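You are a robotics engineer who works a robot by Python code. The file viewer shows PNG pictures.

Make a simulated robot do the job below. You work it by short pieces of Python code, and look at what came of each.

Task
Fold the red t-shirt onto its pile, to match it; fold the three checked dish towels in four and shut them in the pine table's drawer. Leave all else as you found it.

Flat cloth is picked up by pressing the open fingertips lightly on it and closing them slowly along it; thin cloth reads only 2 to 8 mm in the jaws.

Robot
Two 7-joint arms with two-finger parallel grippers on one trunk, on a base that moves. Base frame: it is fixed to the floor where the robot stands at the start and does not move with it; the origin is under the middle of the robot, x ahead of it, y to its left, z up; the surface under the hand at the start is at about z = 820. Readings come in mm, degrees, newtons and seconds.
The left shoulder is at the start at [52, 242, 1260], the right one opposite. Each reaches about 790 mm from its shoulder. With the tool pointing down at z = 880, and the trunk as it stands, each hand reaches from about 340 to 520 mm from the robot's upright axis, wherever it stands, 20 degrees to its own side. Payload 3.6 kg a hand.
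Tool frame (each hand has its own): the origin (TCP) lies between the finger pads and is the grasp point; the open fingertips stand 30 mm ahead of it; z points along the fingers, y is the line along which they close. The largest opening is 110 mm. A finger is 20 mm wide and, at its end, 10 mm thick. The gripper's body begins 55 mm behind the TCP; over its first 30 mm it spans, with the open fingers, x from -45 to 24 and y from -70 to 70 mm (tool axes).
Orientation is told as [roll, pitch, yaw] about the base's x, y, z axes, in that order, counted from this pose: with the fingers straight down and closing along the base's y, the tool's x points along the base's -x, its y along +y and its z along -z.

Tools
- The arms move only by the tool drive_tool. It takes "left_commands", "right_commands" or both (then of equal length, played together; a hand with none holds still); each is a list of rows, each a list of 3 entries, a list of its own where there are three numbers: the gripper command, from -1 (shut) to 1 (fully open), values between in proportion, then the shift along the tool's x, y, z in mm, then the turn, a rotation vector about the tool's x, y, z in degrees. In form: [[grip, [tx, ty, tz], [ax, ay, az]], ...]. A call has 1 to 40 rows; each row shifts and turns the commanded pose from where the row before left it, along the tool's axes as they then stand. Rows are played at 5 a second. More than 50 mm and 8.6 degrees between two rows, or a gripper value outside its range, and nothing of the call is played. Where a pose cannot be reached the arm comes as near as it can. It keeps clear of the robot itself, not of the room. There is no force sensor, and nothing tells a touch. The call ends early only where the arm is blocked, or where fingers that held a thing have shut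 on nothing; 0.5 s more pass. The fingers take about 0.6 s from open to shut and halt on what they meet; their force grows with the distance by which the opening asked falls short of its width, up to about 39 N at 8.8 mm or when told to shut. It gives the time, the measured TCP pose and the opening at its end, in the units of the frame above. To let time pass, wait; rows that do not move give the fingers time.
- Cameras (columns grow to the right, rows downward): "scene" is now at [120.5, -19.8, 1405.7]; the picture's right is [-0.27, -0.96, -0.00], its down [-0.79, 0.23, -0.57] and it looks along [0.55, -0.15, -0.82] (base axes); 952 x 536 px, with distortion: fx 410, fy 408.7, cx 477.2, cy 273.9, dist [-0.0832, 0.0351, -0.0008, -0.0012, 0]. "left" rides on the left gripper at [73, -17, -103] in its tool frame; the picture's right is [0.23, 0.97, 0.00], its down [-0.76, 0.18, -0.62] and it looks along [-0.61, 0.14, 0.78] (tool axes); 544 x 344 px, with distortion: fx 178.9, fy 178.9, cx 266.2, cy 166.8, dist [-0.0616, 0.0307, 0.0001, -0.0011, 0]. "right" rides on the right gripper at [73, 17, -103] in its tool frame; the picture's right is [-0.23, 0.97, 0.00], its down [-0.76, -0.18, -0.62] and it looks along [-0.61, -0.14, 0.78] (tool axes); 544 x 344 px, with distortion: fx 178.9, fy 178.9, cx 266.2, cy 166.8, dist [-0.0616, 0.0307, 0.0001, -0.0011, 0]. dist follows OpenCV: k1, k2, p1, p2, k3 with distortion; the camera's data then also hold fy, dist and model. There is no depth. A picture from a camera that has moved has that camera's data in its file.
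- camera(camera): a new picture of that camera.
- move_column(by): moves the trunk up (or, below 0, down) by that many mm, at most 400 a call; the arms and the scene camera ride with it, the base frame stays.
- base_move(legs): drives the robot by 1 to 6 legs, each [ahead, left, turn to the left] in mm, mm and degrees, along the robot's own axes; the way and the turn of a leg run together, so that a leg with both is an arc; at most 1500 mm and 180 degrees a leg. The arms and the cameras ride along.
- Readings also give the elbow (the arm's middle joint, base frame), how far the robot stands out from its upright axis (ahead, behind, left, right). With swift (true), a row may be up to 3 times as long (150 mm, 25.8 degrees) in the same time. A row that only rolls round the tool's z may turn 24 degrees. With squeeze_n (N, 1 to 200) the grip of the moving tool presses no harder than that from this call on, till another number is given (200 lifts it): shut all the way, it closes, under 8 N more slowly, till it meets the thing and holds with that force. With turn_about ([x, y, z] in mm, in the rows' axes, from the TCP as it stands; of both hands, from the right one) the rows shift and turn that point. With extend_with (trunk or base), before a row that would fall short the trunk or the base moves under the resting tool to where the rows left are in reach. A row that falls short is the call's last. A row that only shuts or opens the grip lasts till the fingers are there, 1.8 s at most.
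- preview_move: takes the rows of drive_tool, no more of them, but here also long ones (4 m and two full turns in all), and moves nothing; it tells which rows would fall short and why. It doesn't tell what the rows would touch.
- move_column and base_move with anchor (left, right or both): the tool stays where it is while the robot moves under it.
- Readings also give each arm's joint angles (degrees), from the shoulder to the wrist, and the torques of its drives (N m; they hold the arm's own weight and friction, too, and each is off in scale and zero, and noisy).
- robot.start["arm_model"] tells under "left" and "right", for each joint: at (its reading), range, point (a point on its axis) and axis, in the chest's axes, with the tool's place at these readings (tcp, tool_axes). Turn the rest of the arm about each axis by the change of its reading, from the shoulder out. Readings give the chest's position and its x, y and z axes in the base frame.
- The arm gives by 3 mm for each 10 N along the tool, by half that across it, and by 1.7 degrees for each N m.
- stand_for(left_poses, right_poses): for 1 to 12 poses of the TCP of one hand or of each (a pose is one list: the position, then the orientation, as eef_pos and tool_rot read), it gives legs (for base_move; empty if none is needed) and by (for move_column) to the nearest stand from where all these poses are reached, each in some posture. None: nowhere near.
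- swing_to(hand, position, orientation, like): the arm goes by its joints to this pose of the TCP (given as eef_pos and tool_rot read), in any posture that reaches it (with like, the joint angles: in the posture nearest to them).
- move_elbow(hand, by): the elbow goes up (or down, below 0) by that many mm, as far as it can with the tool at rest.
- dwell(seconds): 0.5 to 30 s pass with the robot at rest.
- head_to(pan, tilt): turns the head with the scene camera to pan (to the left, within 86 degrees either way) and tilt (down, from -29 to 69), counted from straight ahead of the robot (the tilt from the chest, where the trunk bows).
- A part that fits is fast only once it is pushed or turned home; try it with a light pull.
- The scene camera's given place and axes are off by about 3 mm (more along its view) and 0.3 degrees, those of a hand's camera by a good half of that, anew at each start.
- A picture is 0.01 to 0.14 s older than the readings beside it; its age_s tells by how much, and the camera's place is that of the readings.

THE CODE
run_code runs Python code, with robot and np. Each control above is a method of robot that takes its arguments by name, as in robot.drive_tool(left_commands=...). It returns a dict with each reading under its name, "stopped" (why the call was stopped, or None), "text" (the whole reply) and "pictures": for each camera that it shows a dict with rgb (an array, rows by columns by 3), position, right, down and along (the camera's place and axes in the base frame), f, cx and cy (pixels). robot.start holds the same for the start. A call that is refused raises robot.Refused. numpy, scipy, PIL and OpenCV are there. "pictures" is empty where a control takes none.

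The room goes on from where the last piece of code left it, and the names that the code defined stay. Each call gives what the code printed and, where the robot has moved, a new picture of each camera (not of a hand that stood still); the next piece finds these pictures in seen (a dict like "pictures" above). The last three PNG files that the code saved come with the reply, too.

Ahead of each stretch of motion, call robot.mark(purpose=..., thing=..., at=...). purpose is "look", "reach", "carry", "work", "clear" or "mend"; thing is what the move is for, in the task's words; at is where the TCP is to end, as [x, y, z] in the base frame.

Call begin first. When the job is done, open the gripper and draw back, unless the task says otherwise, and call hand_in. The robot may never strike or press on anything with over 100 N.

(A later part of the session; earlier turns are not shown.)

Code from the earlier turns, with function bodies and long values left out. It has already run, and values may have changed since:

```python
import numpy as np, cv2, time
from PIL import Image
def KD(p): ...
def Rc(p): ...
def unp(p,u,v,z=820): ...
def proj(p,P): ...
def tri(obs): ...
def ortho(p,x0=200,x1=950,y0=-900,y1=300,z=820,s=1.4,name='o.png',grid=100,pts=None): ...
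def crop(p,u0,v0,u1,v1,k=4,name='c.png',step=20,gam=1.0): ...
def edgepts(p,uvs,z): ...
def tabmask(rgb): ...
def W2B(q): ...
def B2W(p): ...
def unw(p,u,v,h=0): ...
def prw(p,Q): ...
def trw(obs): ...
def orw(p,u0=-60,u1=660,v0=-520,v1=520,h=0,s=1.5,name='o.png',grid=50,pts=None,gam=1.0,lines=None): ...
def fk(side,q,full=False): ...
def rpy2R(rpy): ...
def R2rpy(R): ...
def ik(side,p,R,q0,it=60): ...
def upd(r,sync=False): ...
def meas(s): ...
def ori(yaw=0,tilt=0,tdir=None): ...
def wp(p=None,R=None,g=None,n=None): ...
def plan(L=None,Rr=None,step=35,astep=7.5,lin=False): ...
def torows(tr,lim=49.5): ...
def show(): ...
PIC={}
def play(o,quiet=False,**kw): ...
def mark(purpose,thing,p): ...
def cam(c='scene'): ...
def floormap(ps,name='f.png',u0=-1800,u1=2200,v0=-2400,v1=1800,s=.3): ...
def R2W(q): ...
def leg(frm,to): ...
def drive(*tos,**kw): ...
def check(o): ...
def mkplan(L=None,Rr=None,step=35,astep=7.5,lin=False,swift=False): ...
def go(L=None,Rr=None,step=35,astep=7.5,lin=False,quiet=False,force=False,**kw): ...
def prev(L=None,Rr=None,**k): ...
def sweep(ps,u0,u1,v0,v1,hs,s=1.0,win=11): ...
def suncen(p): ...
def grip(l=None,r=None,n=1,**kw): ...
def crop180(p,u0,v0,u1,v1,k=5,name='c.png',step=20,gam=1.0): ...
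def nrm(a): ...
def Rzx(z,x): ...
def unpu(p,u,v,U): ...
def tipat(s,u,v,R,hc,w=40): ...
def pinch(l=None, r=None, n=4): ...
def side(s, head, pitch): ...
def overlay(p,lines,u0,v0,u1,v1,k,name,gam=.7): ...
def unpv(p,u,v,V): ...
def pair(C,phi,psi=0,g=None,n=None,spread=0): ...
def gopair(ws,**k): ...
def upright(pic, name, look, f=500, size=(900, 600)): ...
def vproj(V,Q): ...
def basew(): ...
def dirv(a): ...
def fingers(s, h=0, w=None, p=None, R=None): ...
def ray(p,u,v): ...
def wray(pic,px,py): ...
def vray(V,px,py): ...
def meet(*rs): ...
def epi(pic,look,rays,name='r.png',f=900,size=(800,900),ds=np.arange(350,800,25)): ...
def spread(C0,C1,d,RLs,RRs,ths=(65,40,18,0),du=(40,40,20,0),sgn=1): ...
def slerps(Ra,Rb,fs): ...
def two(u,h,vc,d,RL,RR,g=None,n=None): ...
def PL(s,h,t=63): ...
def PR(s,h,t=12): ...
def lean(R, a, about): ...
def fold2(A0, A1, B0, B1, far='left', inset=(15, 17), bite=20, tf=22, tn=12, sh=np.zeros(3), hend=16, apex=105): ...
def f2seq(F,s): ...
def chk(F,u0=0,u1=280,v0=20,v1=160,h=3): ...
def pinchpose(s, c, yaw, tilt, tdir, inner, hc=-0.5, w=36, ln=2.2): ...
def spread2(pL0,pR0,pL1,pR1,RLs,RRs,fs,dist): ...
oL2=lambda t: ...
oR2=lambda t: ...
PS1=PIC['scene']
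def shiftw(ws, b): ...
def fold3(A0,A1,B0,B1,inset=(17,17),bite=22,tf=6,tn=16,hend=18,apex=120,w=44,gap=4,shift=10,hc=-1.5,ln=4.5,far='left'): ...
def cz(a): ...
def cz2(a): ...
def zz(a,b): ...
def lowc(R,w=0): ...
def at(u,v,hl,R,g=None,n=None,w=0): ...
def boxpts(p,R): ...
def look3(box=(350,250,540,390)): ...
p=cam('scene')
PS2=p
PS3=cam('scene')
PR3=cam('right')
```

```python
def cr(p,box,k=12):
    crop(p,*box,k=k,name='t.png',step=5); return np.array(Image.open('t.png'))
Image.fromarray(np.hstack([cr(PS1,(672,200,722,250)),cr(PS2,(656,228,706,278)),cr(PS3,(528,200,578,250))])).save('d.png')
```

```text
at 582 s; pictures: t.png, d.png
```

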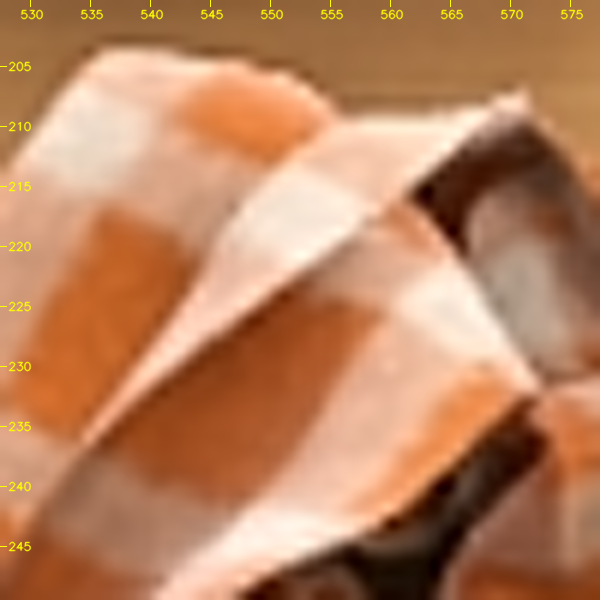

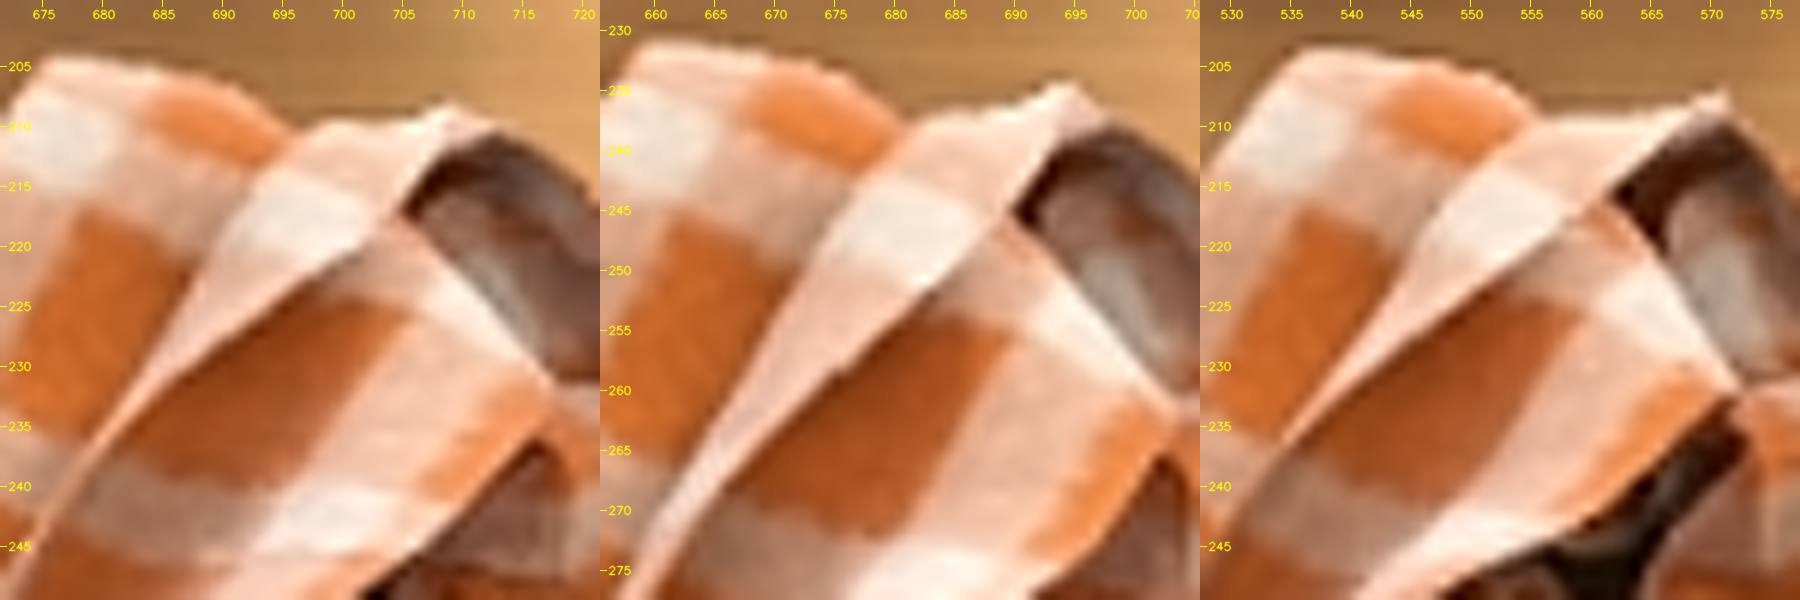

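```python
Image.fromarray(np.hstack([cr(PS1,(710,220,760,280),10),cr(PS2,(697,250,747,310),10),cr(PS3,(570,220,620,280),10)])).save('d.png')
crop180(PR3,150,100,230,190,k=10,name='e.png') if False else None
im=PR3['rgb'][100:190,150:230][::-1,::-1]; Image.fromarray(cv2.resize(im,None,fx=9,fy=9,interpolation=cv2.INTER_CUBIC)).save('e.png')
for a,b,c in(((729,236),(716,266),(587,236)),((745,250),(733,280),(602,250)),((737,267),(724,299),(596,269)),((750.5,260),(738.5,290),(608,260))):
    print(meet(wray(PS1,*a),wray(PS2,*b),wray(PS3,*c)))
```

```text
(array([ 184.3, -391. ,   40.4]), array([1. , 0.7, 0.3]))
(array([ 159. , -414.7,   34.3]), array([0.5, 0.6, 0.5]))
(array([ 140. , -407.7,    6.4]), array([2. , 0.6, 1.4]))
(array([ 145.9, -425.7,   23.3]), array([0.2, 0.6, 0.5]))
at 582 s; pictures: t.png, d.png, e.png
```

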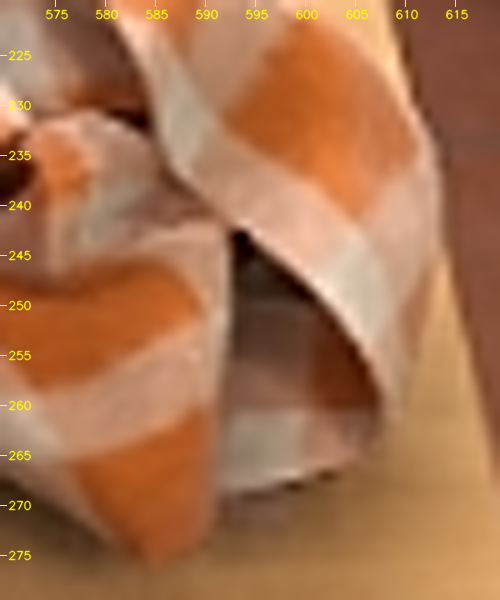

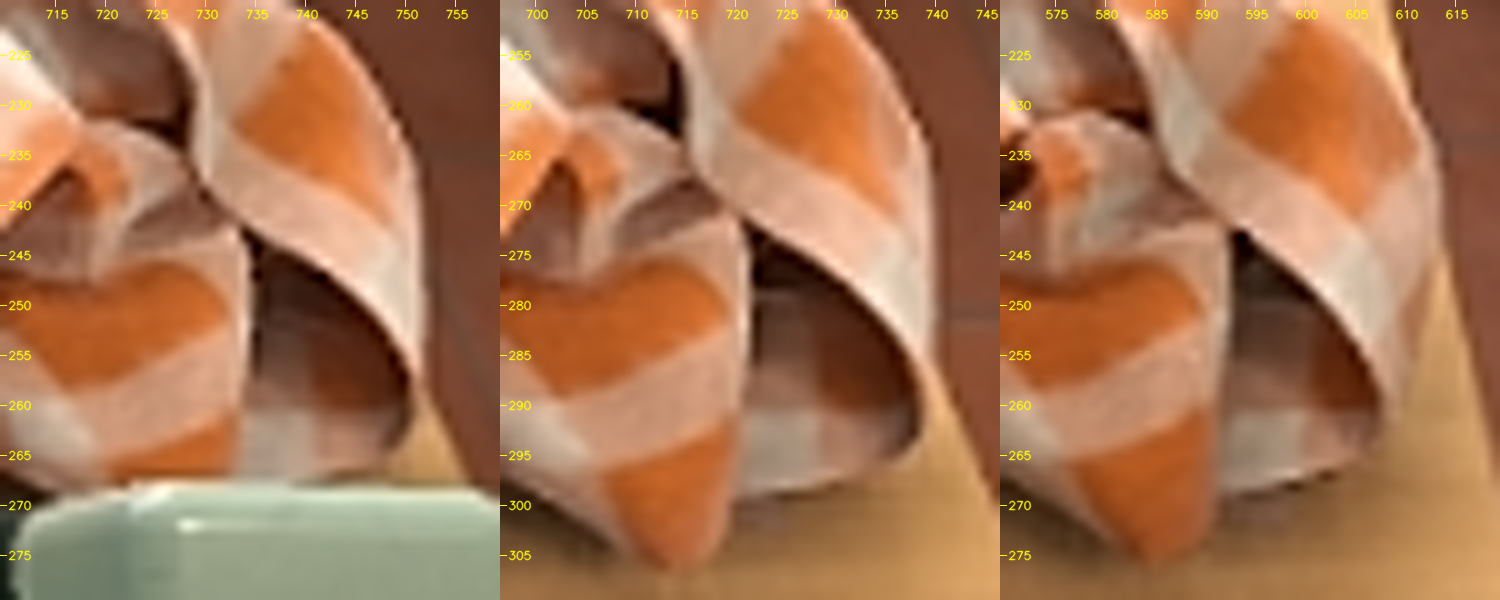

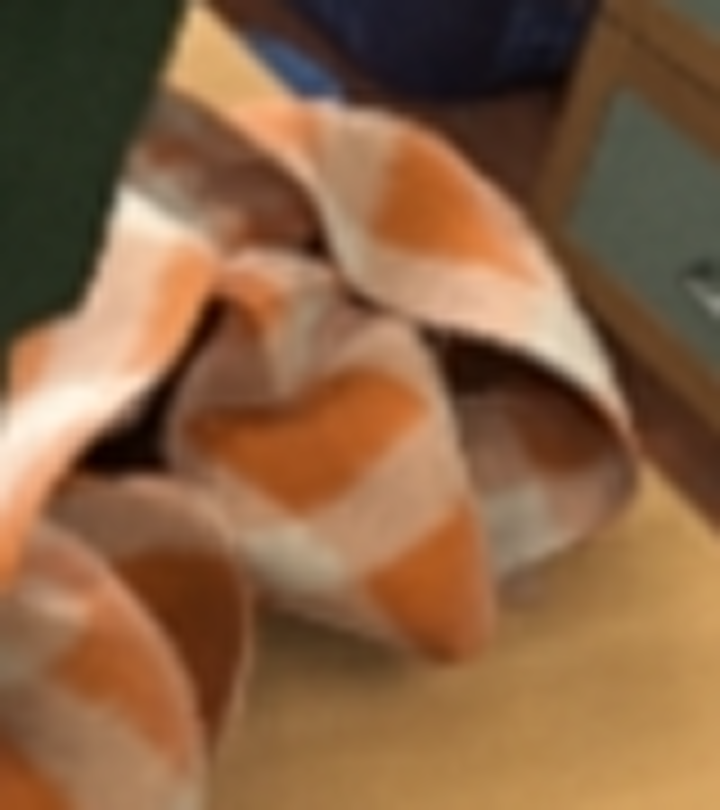

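```python
Ro=ori(0,45,0); G=np.array([168,-422.5,16.])
mark('reach','orange checked dish towel',G)
go(None,[wp((90,-360,112),ori(0,32,0),g=26),wp(G-50*Ro[:,2],Ro)],step=35)
a=cam('right')
def drawtips(a,s,p,R,w,k=6,box=(200,70,330,190),name='e.png',flip=True):
    im=cv2.resize(a['rgb'][box[1]:box[3],box[0]:box[2]],None,fx=k,fy=k,interpolation=cv2.INTER_CUBIC).copy()
    im=(255*(im/255.)**.8).astype(np.uint8)
    for A_,B_ in fingers(s,p=p,R=R,w=w):
        uv=(prw(a,np.array([A_,B_]))-box[:2]+.5)*k; cv2.line(im,tuple(uv[0].astype(int).tolist()),tuple(uv[1].astype(int).tolist()),(255,0,255),1,cv2.LINE_AA)
    Image.fromarray(im[::-1,::-1] if flip else im).save(name)
drawtips(a,'right',G,Ro,26)
```

```text
left tip [ 59.8  60.7 200. ] err [-0.2  0.7 -0. ] ang 0.4 w 40.4 q [ 80  73 -84 131  82 -75 -25] elb [-218.  328.  412.]
right tip [ 132.5 -422.7   51.9] err [-0.1 -0.2  0.6] ang 0.2 w 27.0 q [ 31  44 -55 111  28 -76  84] elb [-211. -642.  230.]
at 583 s; pictures: scene, right, e.png
```

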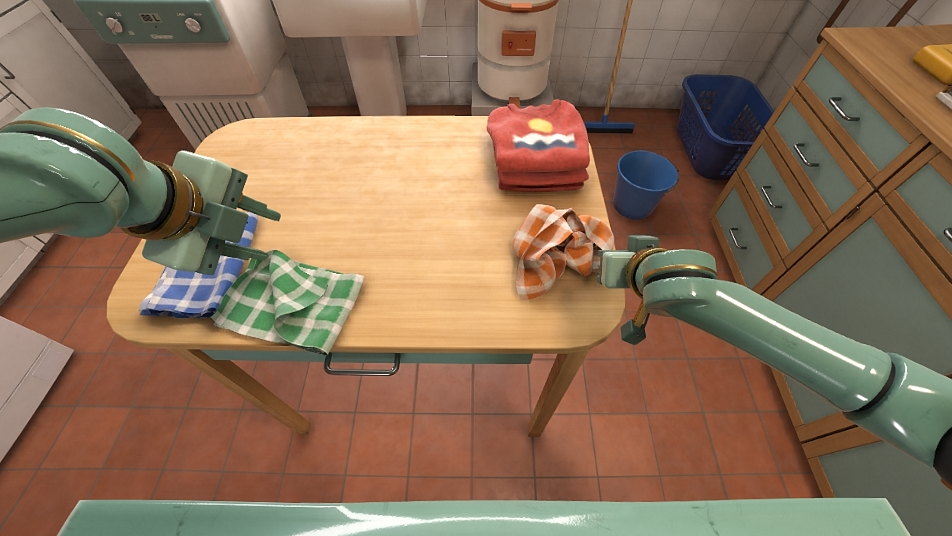

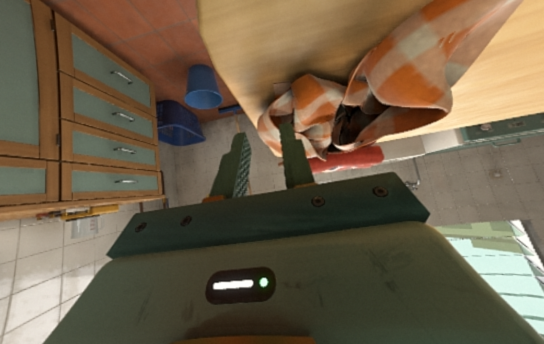

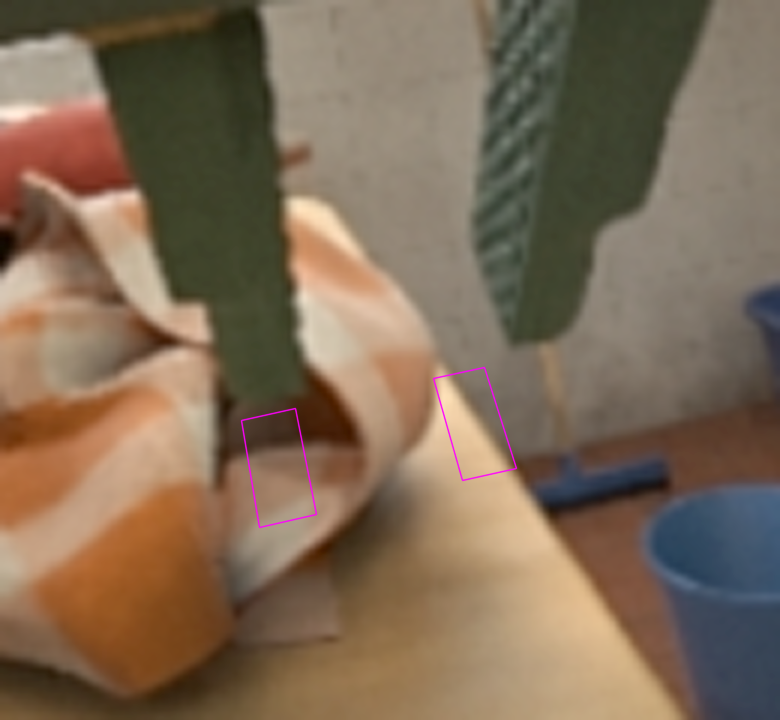

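```python
go(None,[wp(G+[-1,0,1]),wp(g=0,n=4)],step=18)
a=cam('right'); drawtips(a,'right',G,Ro,2)
```

```text
left tip [ 59.7  60.7 199.9] err [-0.3  0.7 -0.1] ang 0.4 w 40.4 q [ 80  73 -84 131  82 -75 -25] elb [-218.  329.  412.]
right tip [ 167.  -421.5   17.4] err [-0.   1.   0.4] ang 0.2 w 2.4 q [ 35  39 -58  99  25 -68  80] elb [-192. -623.  223.]
at 586 s; pictures: scene, right, e.png
```

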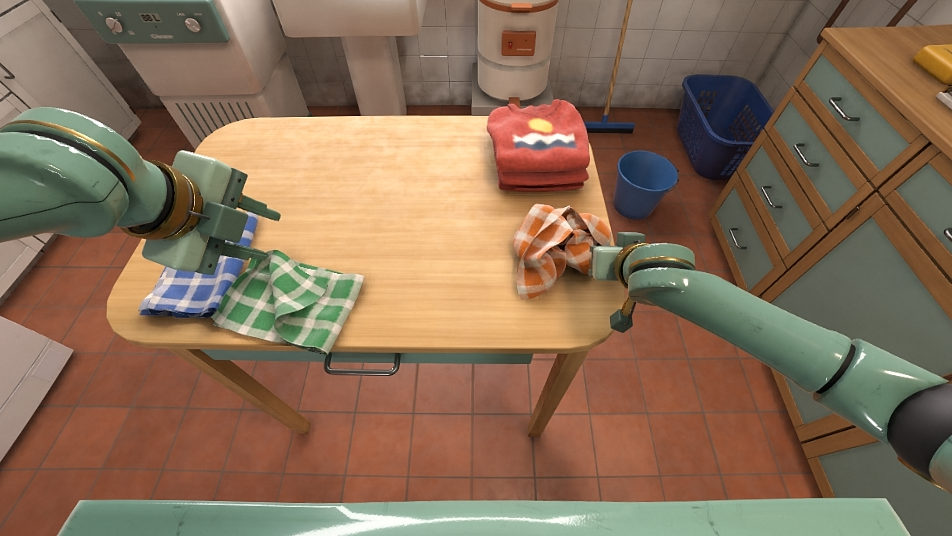

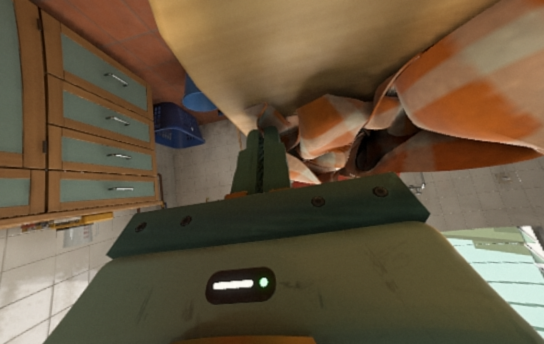

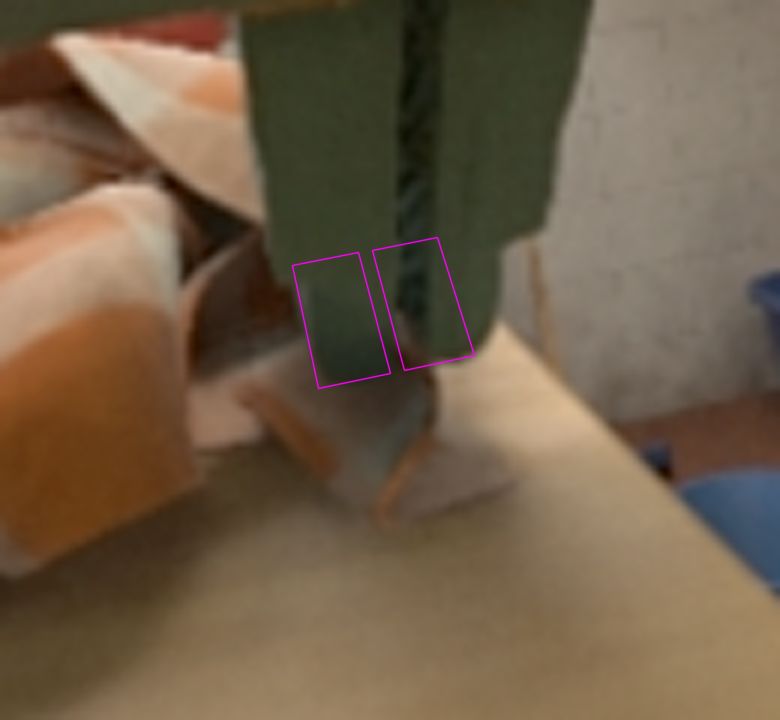

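```python
mark('work','orange checked dish towel',(75,-270,575))
Rw=[wp((160,-400,110)),wp((130,-340,300),ori(20,45,20)),wp((75,-270,575),ori(40,50,40))]
if prev(None,Rw,step=40):
    go(None,Rw,step=40); upd(robot.dwell(seconds=1.5))
    p=cam('scene'); Image.fromarray(p['rgb']).save('s.png')
    b=cam('left'); upright(b,'e.png',(75,-270,300),f=450,size=(700,900))
```

```text
17 rows: every row is in reach
left tip [ 59.7  61.  199.6] err [-0.3  1.  -0.4] ang 0.4 w 40.4 q [ 80  73 -84 131  82 -75 -25] elb [-218.  329.  412.]
right tip [  75.4 -269.4  575.2] err [0.4 0.6 0.2] ang 0.2 w 2.4 q [ 104   29  -43  108  124 -122   79] elb [ -56. -576.  507.]
at 592 s; pictures: scene, right, s.png, e.png
```

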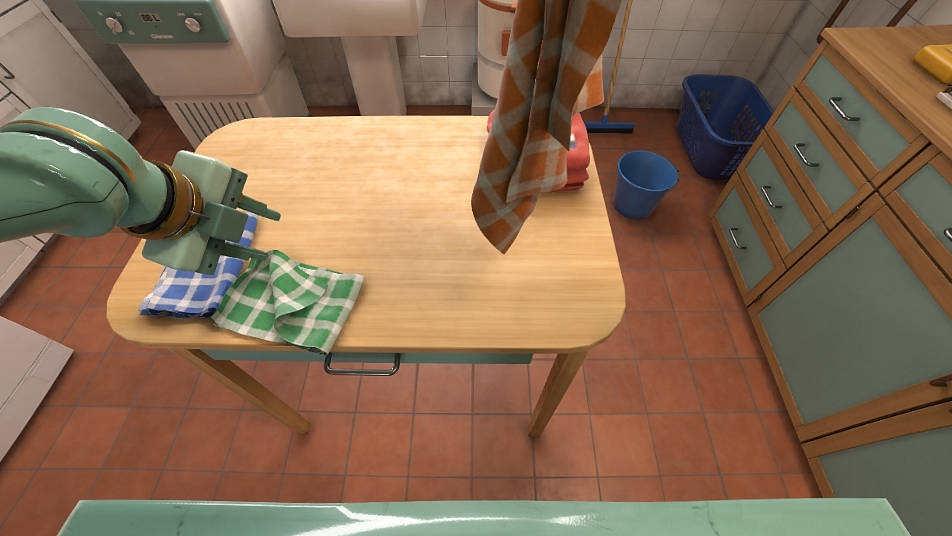

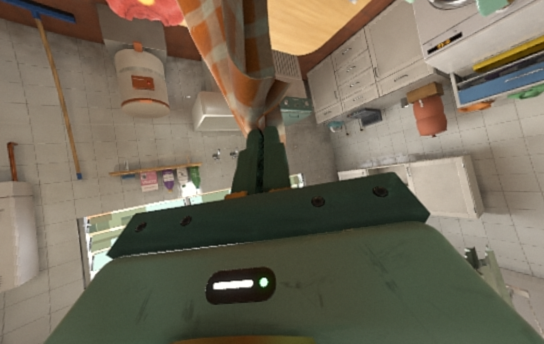

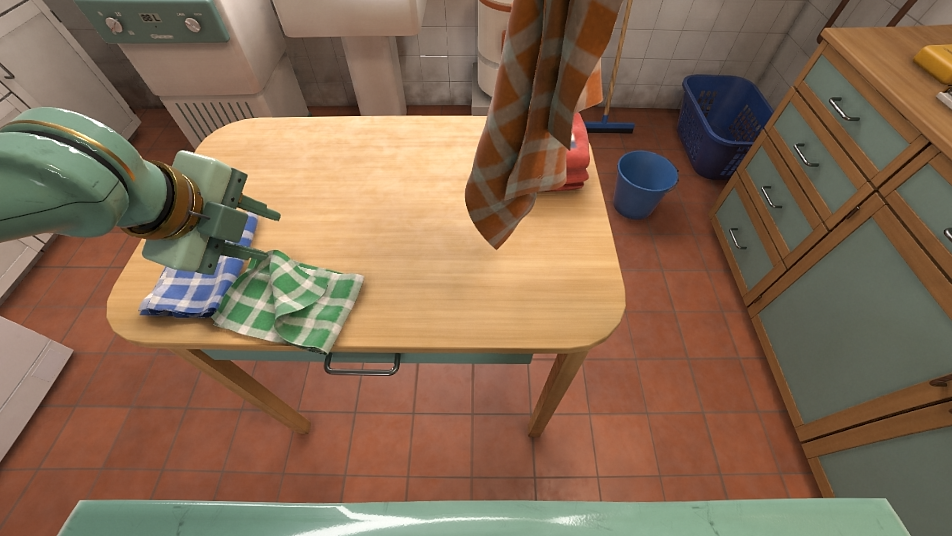

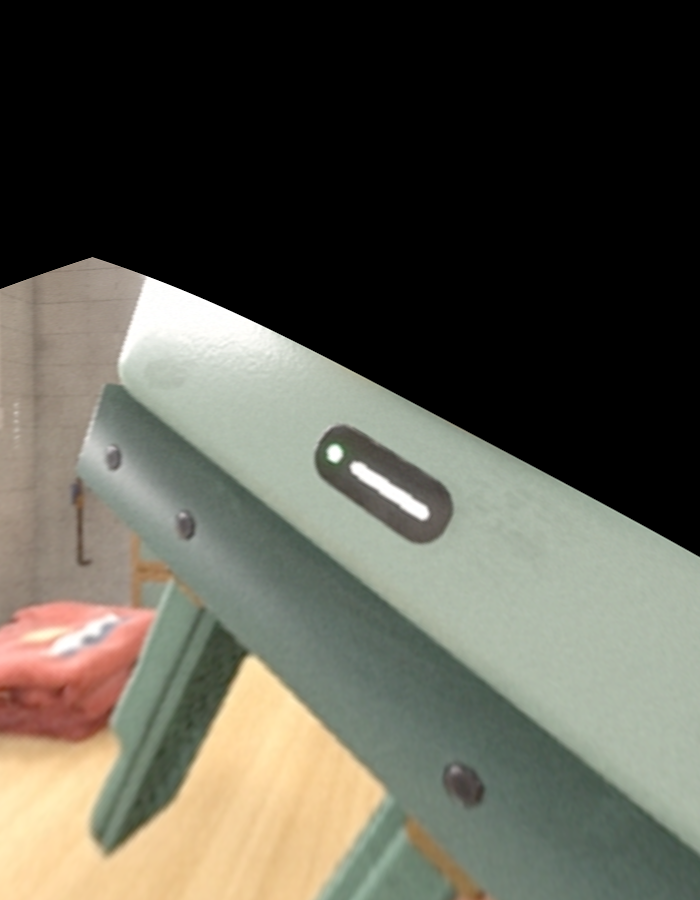

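```python
mark('reach','orange checked dish towel',(50,-70,300))
go([wp((50,-70,300),ori(-80,78),g=44)],None,step=35); upd(robot.dwell(seconds=1))
p=cam('scene'); crop(p,440,0,660,270,k=4,name='c.png',gam=.75)
b=cam('left'); upright(b,'e.png',(75,-270,300),f=500,size=(700,1000))
a=cam('right'); crop(a,160,0,340,160,k=6,name='d.png',gam=.6)
```

```text
left tip [ 49.7 -69.2 299.1] err [-0.3  0.8 -0.9] ang 0.3 w 43.4 q [ 59  68 -66 114 161 -44 -68] elb [-216.  319.  369.]
right tip [  75.6 -269.5  575.2] err [0.6 0.5 0.2] ang 0.2 w 2.4 q [ 104   29  -43  108  124 -122   79] elb [ -56. -576.  507.]
at 595 s; pictures: scene, left, c.png, e.png, d.png
```

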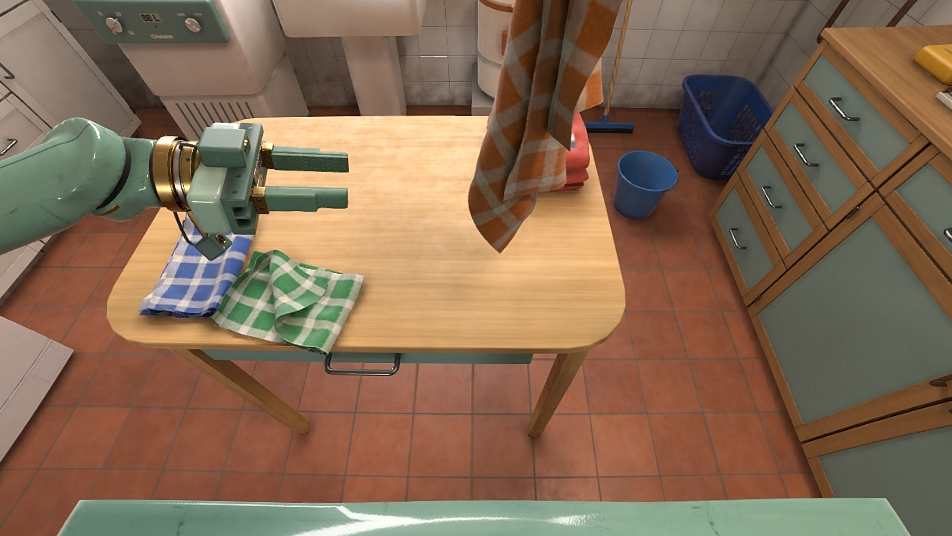

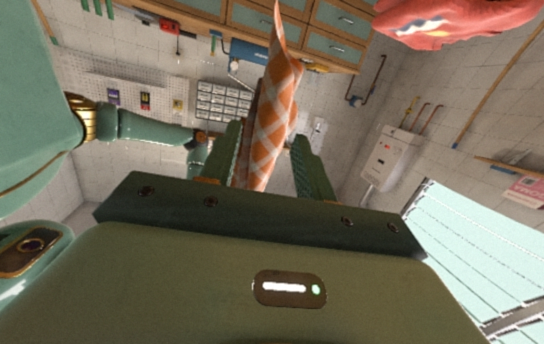

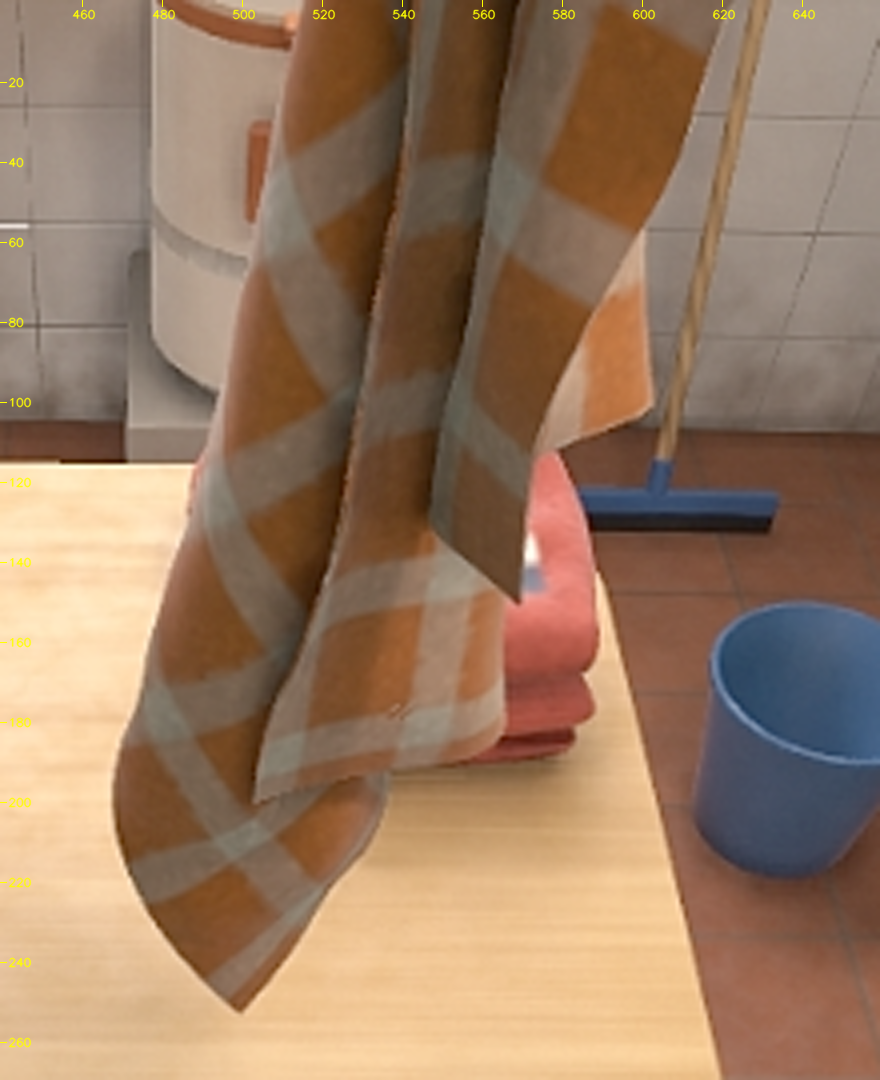

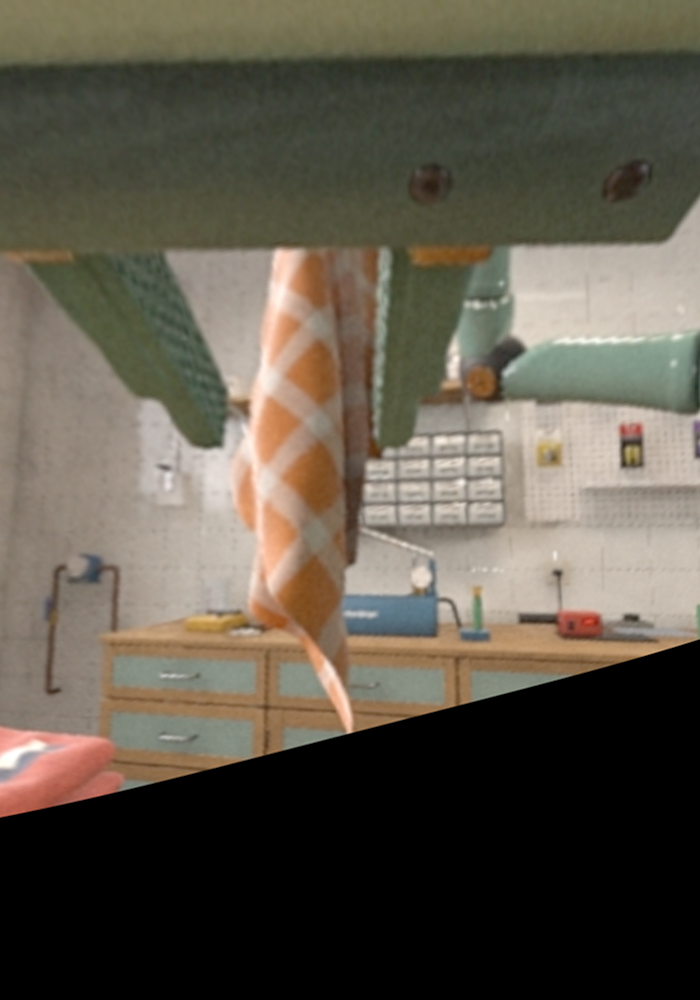

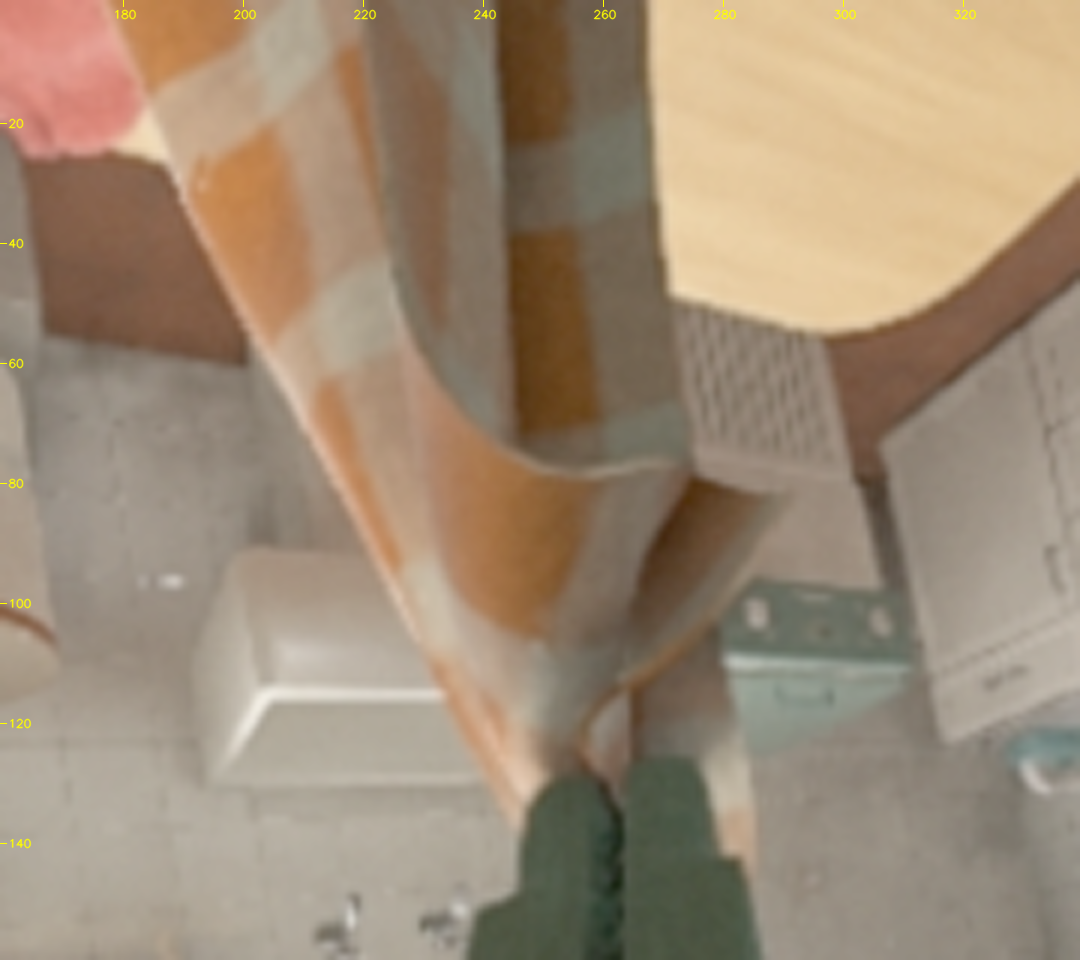

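```python
S=PIC['scene'];B=PIC['left']
V=epi(B,(60,-290,290),[wray(S,569,150),wray(S,547,132),wray(S,503,199),wray(S,598,55)],f=1100)
```

```text
at 595 s; pictures: r.png
```

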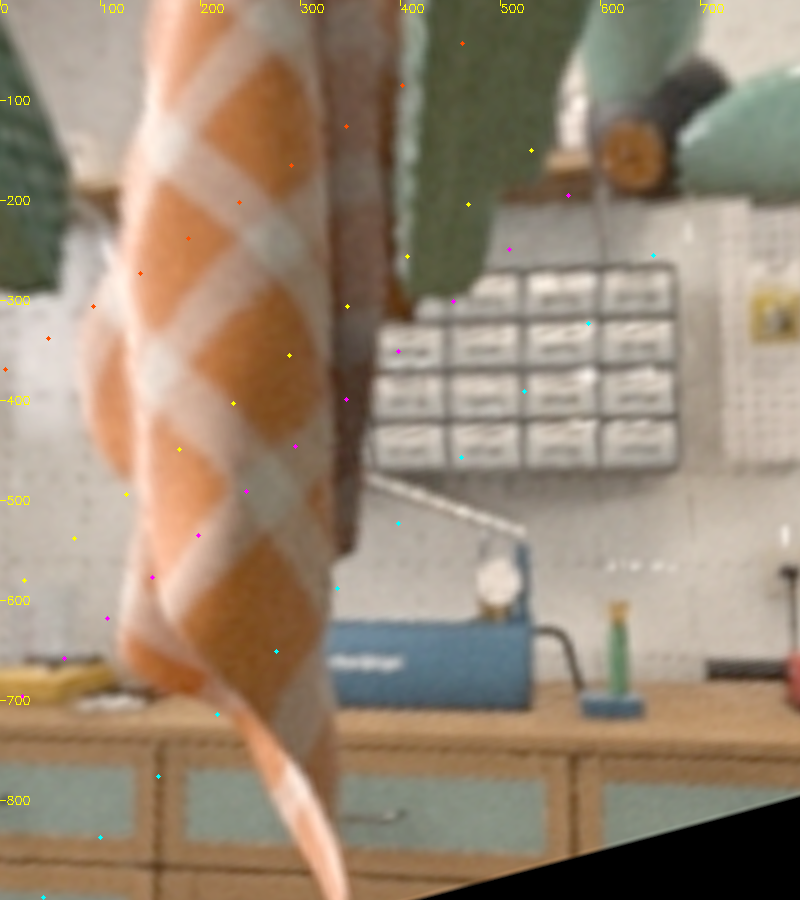

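```python
print(meet(wray(S,569,150),vray(V,418,328)))
print(meet(wray(S,547,132),vray(V,385,275)))
print(meet(wray(S,503,199),vray(V,355,555)))
for d in(400,425,450):
    c_,d_=wray(S,598,55); print(c_+d*d_)
```

```text
(array([  53.4, -289.5,  330.4]), array([0.7, 0.7]))
(array([  61.6, -267.5,  343.8]), array([0., 0.]))
(array([  63.1, -230.5,  254.4]), array([1.4, 1.4]))
[  81.6 -304.5  408.3]
[ 103.1 -310.8  397.2]
[ 124.6 -317.2  386.2]
at 595 s; pictures: none, as the robot has not moved
```

```python
mark('work','orange checked dish towel',(85,-275,515))
Rw=[wp((78,-272,555),ori(95,38,40)),wp((82,-274,535),ori(160,28,35)),wp((85,-275,515),ori(225,24,30))]
if prev(None,Rw,step=30,astep=8):
    go(None,Rw,step=30,astep=8); upd(robot.dwell(seconds=2.5))
    S=cam('scene'); crop(S,420,0,680,300,k=3,name='c.png',gam=.75)
    B=cam('left'); upright(B,'e.png',(75,-270,270),f=700,size=(700,900))
```

```text
26 rows: every row is in reach
left tip [ 50.2 -68.5 299.6] err [ 0.2  1.5 -0.4] ang 0.2 w 43.4 q [ 59  68 -66 114 161 -44 -68] elb [-216.  319.  369.]
right tip [  85.  -273.9  515.6] err [0.  1.1 0.6] ang 0.2 w 2.5 q [ 112   23  -60   93  145 -138 -100] elb [ -54. -543.  544.]
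at 604 s; pictures: scene, right, c.png, e.png
```

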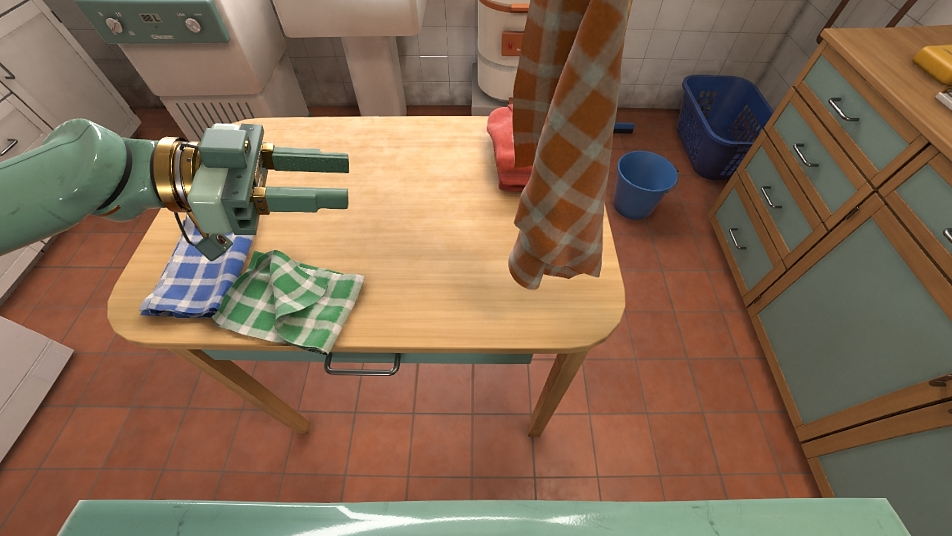

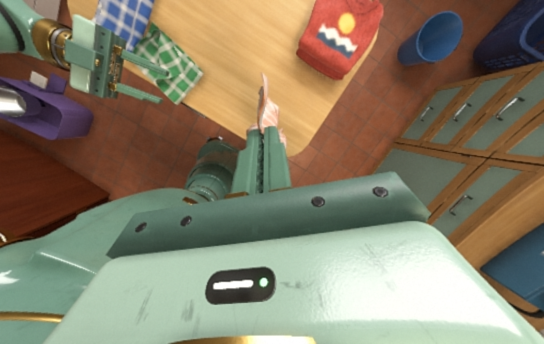

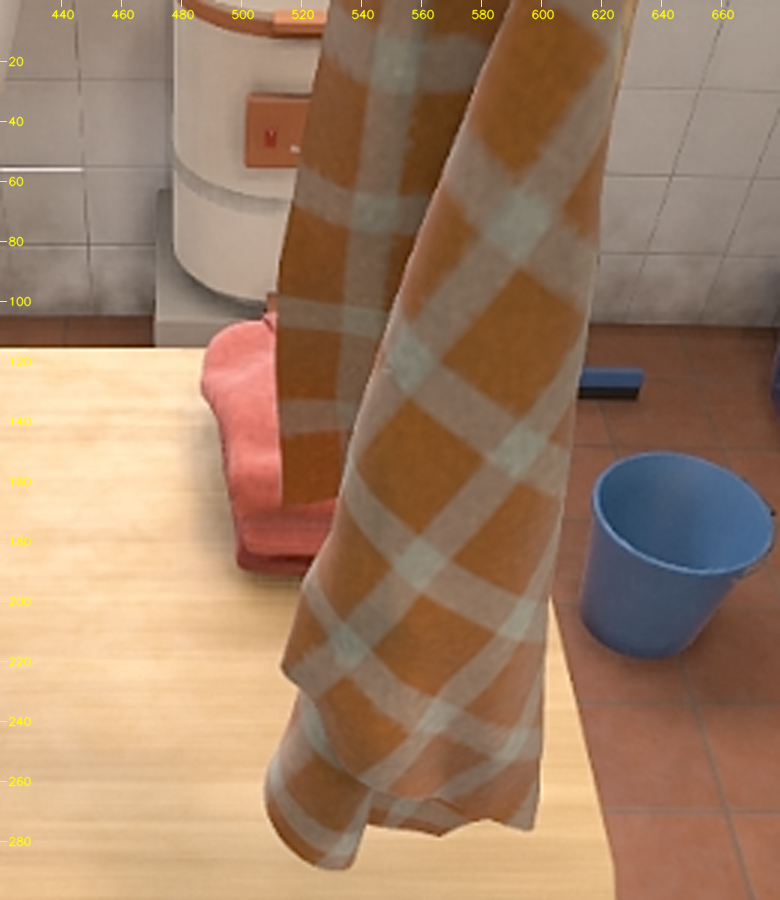

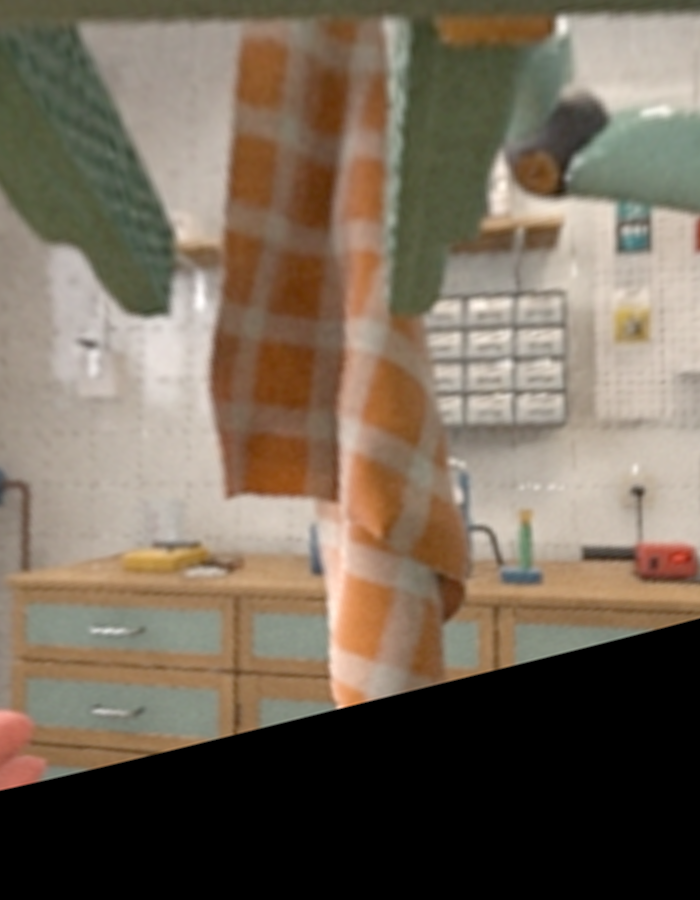

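```python
_,V=upright(B,None,(75,-270,270),f=700,size=(700,900))
print(meet(wray(S,513,168),vray(V,225,497)))
print(meet(wray(S,512.5,138.5),vray(V,218,417)),meet(wray(S,537,137),vray(V,250,420)))
print(meet(wray(S,512,103),vray(V,215,318)),meet(wray(S,541,106),vray(V,262,327)))
print([ (j['range']) for j in robot.start['arm_model']['right']['joints']] if 'joints' in robot.start['arm_model']['right'] else robot.start['arm_model']['right'].keys())
```

```text
(array([ 128.5, -245.1,  244.9]), array([3., 3.]))
(array([ 132.5, -242.2,  284. ]), array([1.3, 1.3])) (array([ 128.3, -270.7,  286.7]), array([1.1, 1.1]))
(array([ 132.8, -238.4,  330.4]), array([1.5, 1.5])) (array([ 120.7, -268.7,  333.3]), array([0.1, 0.1]))
dict_keys(['at', 'range', 'point', 'axis', 'slides', 'tcp', 'tool_axes'])
at 604 s; pictures: none, as the robot has not moved
```

```python
print(robot.start['arm_model']['left']['range'],robot.start['arm_model']['right']['range'])
Rc=ori(-92,85); Gc=np.array([128,-268,259.])
mark('reach','orange checked dish towel',Gc)
go([wp((105,-140,275),ori(-88,82),g=32),wp(Gc-55*Rc[:,2],Rc)],None,step=35)
S=cam('scene'); crop(S,380,60,640,300,k=4,name='c.png',gam=.75)
B=cam('left'); drawtips(B,'left',Gc,Rc,32,box=(205,60,335,190))
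```

```text
[[-66.0, 170.0], [-23.0, 147.0], [-147.0, 147.0], [2.0, 144.0], [-164.0, 164.0], [-164.0, 164.0], [-172.0, 172.0]] [[-66.0, 170.0], [-23.0, 147.0], [-147.0, 147.0], [2.0, 144.0], [-164.0, 164.0], [-164.0, 164.0], [-172.0, 172.0]]
left tip [ 130.1 -211.6  263.9] err [0.1 1.6 0.1] ang 0.2 w 32.4 q [ 53  27 -50  80 147 -66 -59] elb [-108.  161.  263.]
right tip [  85.6 -274.1  515.3] err [0.6 0.9 0.3] ang 0.3 w 2.5 q [ 112   23  -60   93  145 -138 -100] elb [ -54. -543.  543.]
Traceback (most recent call last):
  File "code210", line 6, in <module>
    B=cam('left'); drawtips(B,'left',Gc,Rc,32,box=(205,60,335,190))
                   ~~~~~~~~^^^^^^^^^^^^^^^^^^^^^^^^^^^^^^^^^^^^^^^^
  File "code202", line 9, in drawtips
    uv=(prw(a,np.array([A_,B_]))-box[:2]+.5)*k; cv2.line(im,tuple(uv[0].astype(int).tolist()),tuple(uv[1].astype(int).tolist()),(255,0,255),1,cv2.LINE_AA)
        ~~~^^^^^^^^^^^^^^^^^^^^^
  File "code5", line 9, in prw
    def prw(p,Q): return proj(p,W2B(Q))
                         ~~~~^^^^^^^^^^
  File "code2", line 14, in proj
    c=(P-np.array(p['position']))@Rc(p).T
                                  ~~^^^
TypeError: 'numpy.ndarray' object is not callable
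at 606 s; pictures: scene, left, c.png
```

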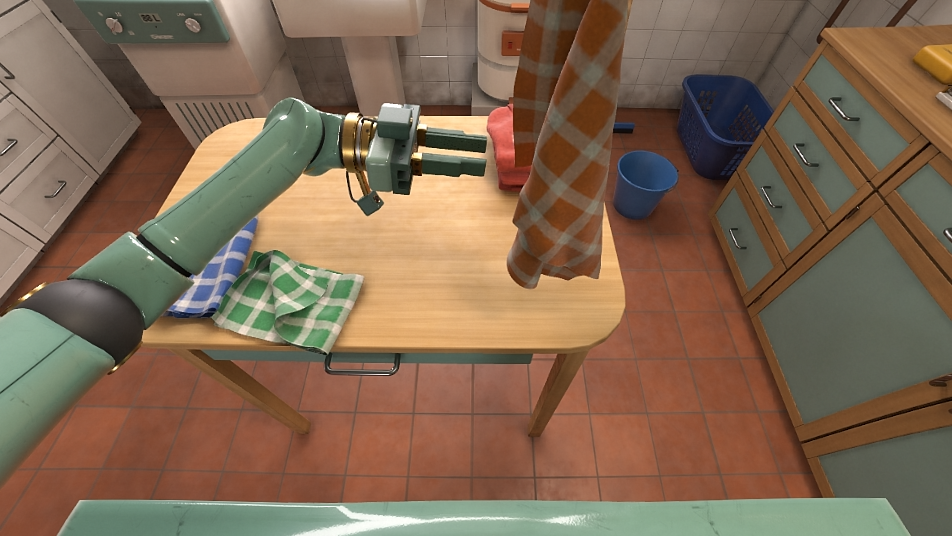

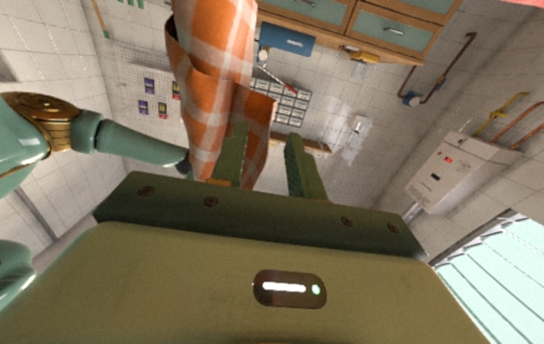

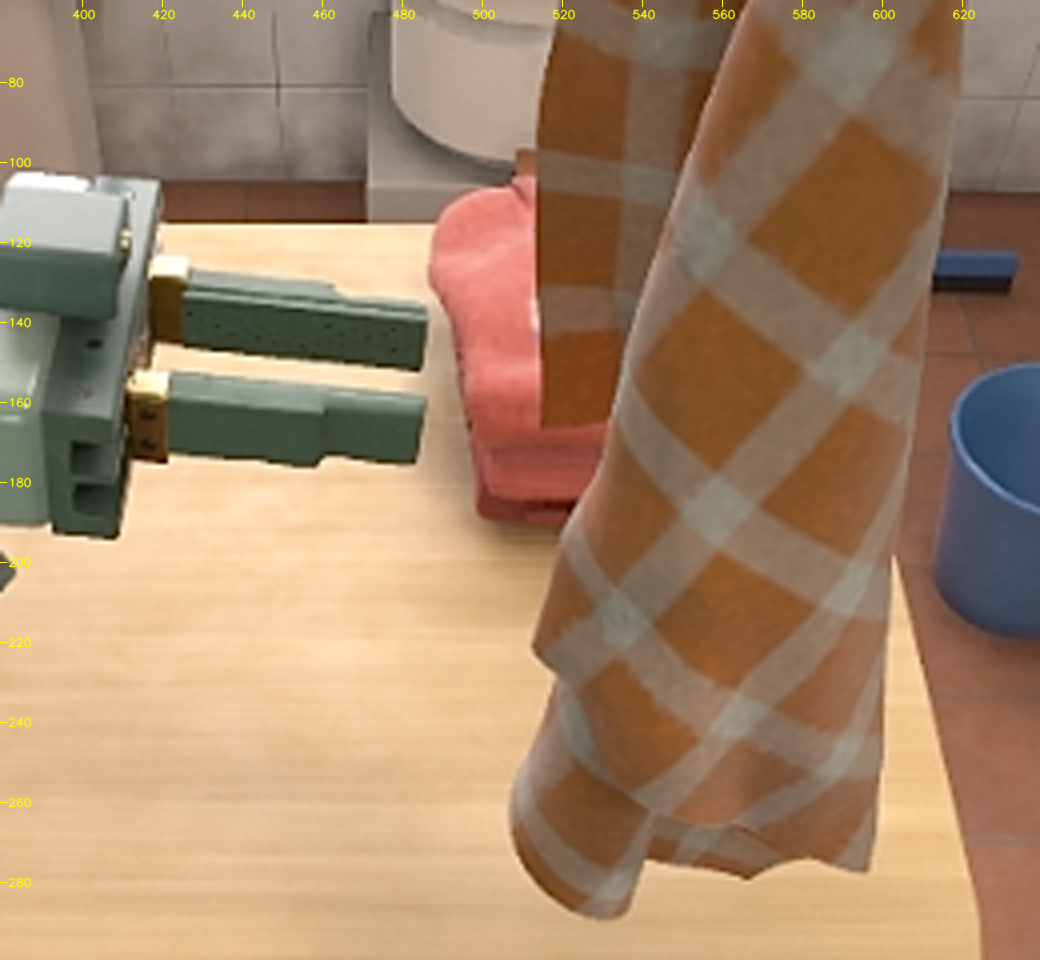

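```python
RcL=ori(-92,85)
def Rc(p): return np.array([p['right'],p['down'],p['along']],float)
drawtips(B,'left',Gc,RcL,32,box=(205,60,335,190))
print(meet(wray(S,514.5,166),wray(B,277,101)), prw(S,np.array([meas('left')[0]])))
```

```text
(array([ 134.8, -248. ,  239.3]), array([0.7, 0.7])) [[485.6 152.1]]
at 606 s; pictures: e.png
```

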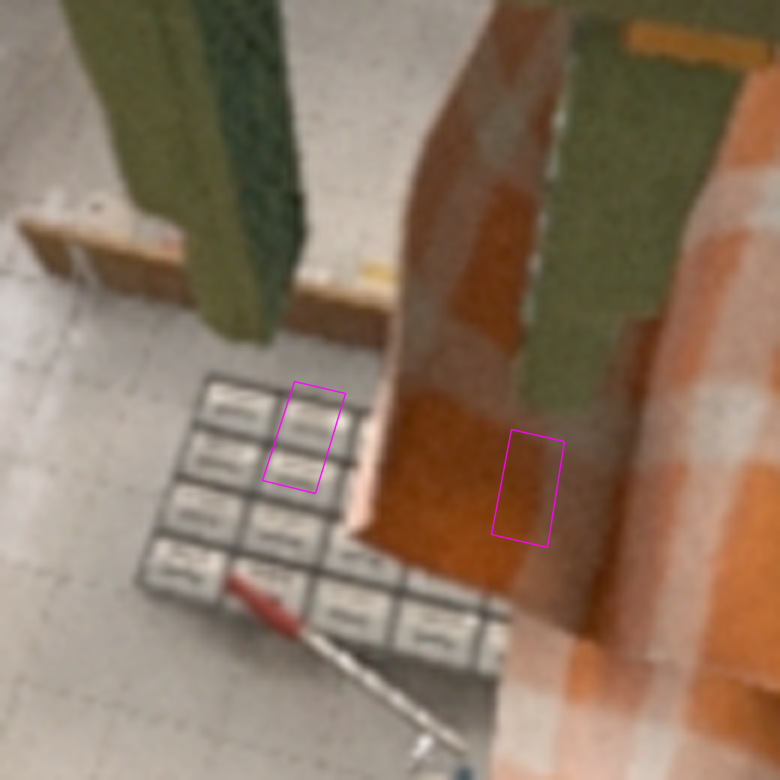

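```python
Gc=np.array([134,-270,253.])
go([wp(Gc-28*RcL[:,2]),wp(Gc),wp(g=0,n=4)],None,step=18)
S=cam('scene'); crop(S,420,90,600,230,k=6,name='c.png',gam=.75)
B=cam('left'); drawtips(B,'left',Gc,RcL,2,box=(205,60,335,190))
```

```text
left tip [ 133.7 -269.3  253.1] err [-0.3  0.7  0.1] ang 0.3 w 1.9 q [ 54  19 -52  75 142 -62 -60] elb [-94. 119. 256.]
right tip [  85.8 -274.6  515.3] err [0.8 0.4 0.3] ang 0.3 w 2.5 q [ 112   23  -60   93  145 -138 -100] elb [ -54. -544.  543.]
at 609 s; pictures: scene, left, c.png, e.png
```

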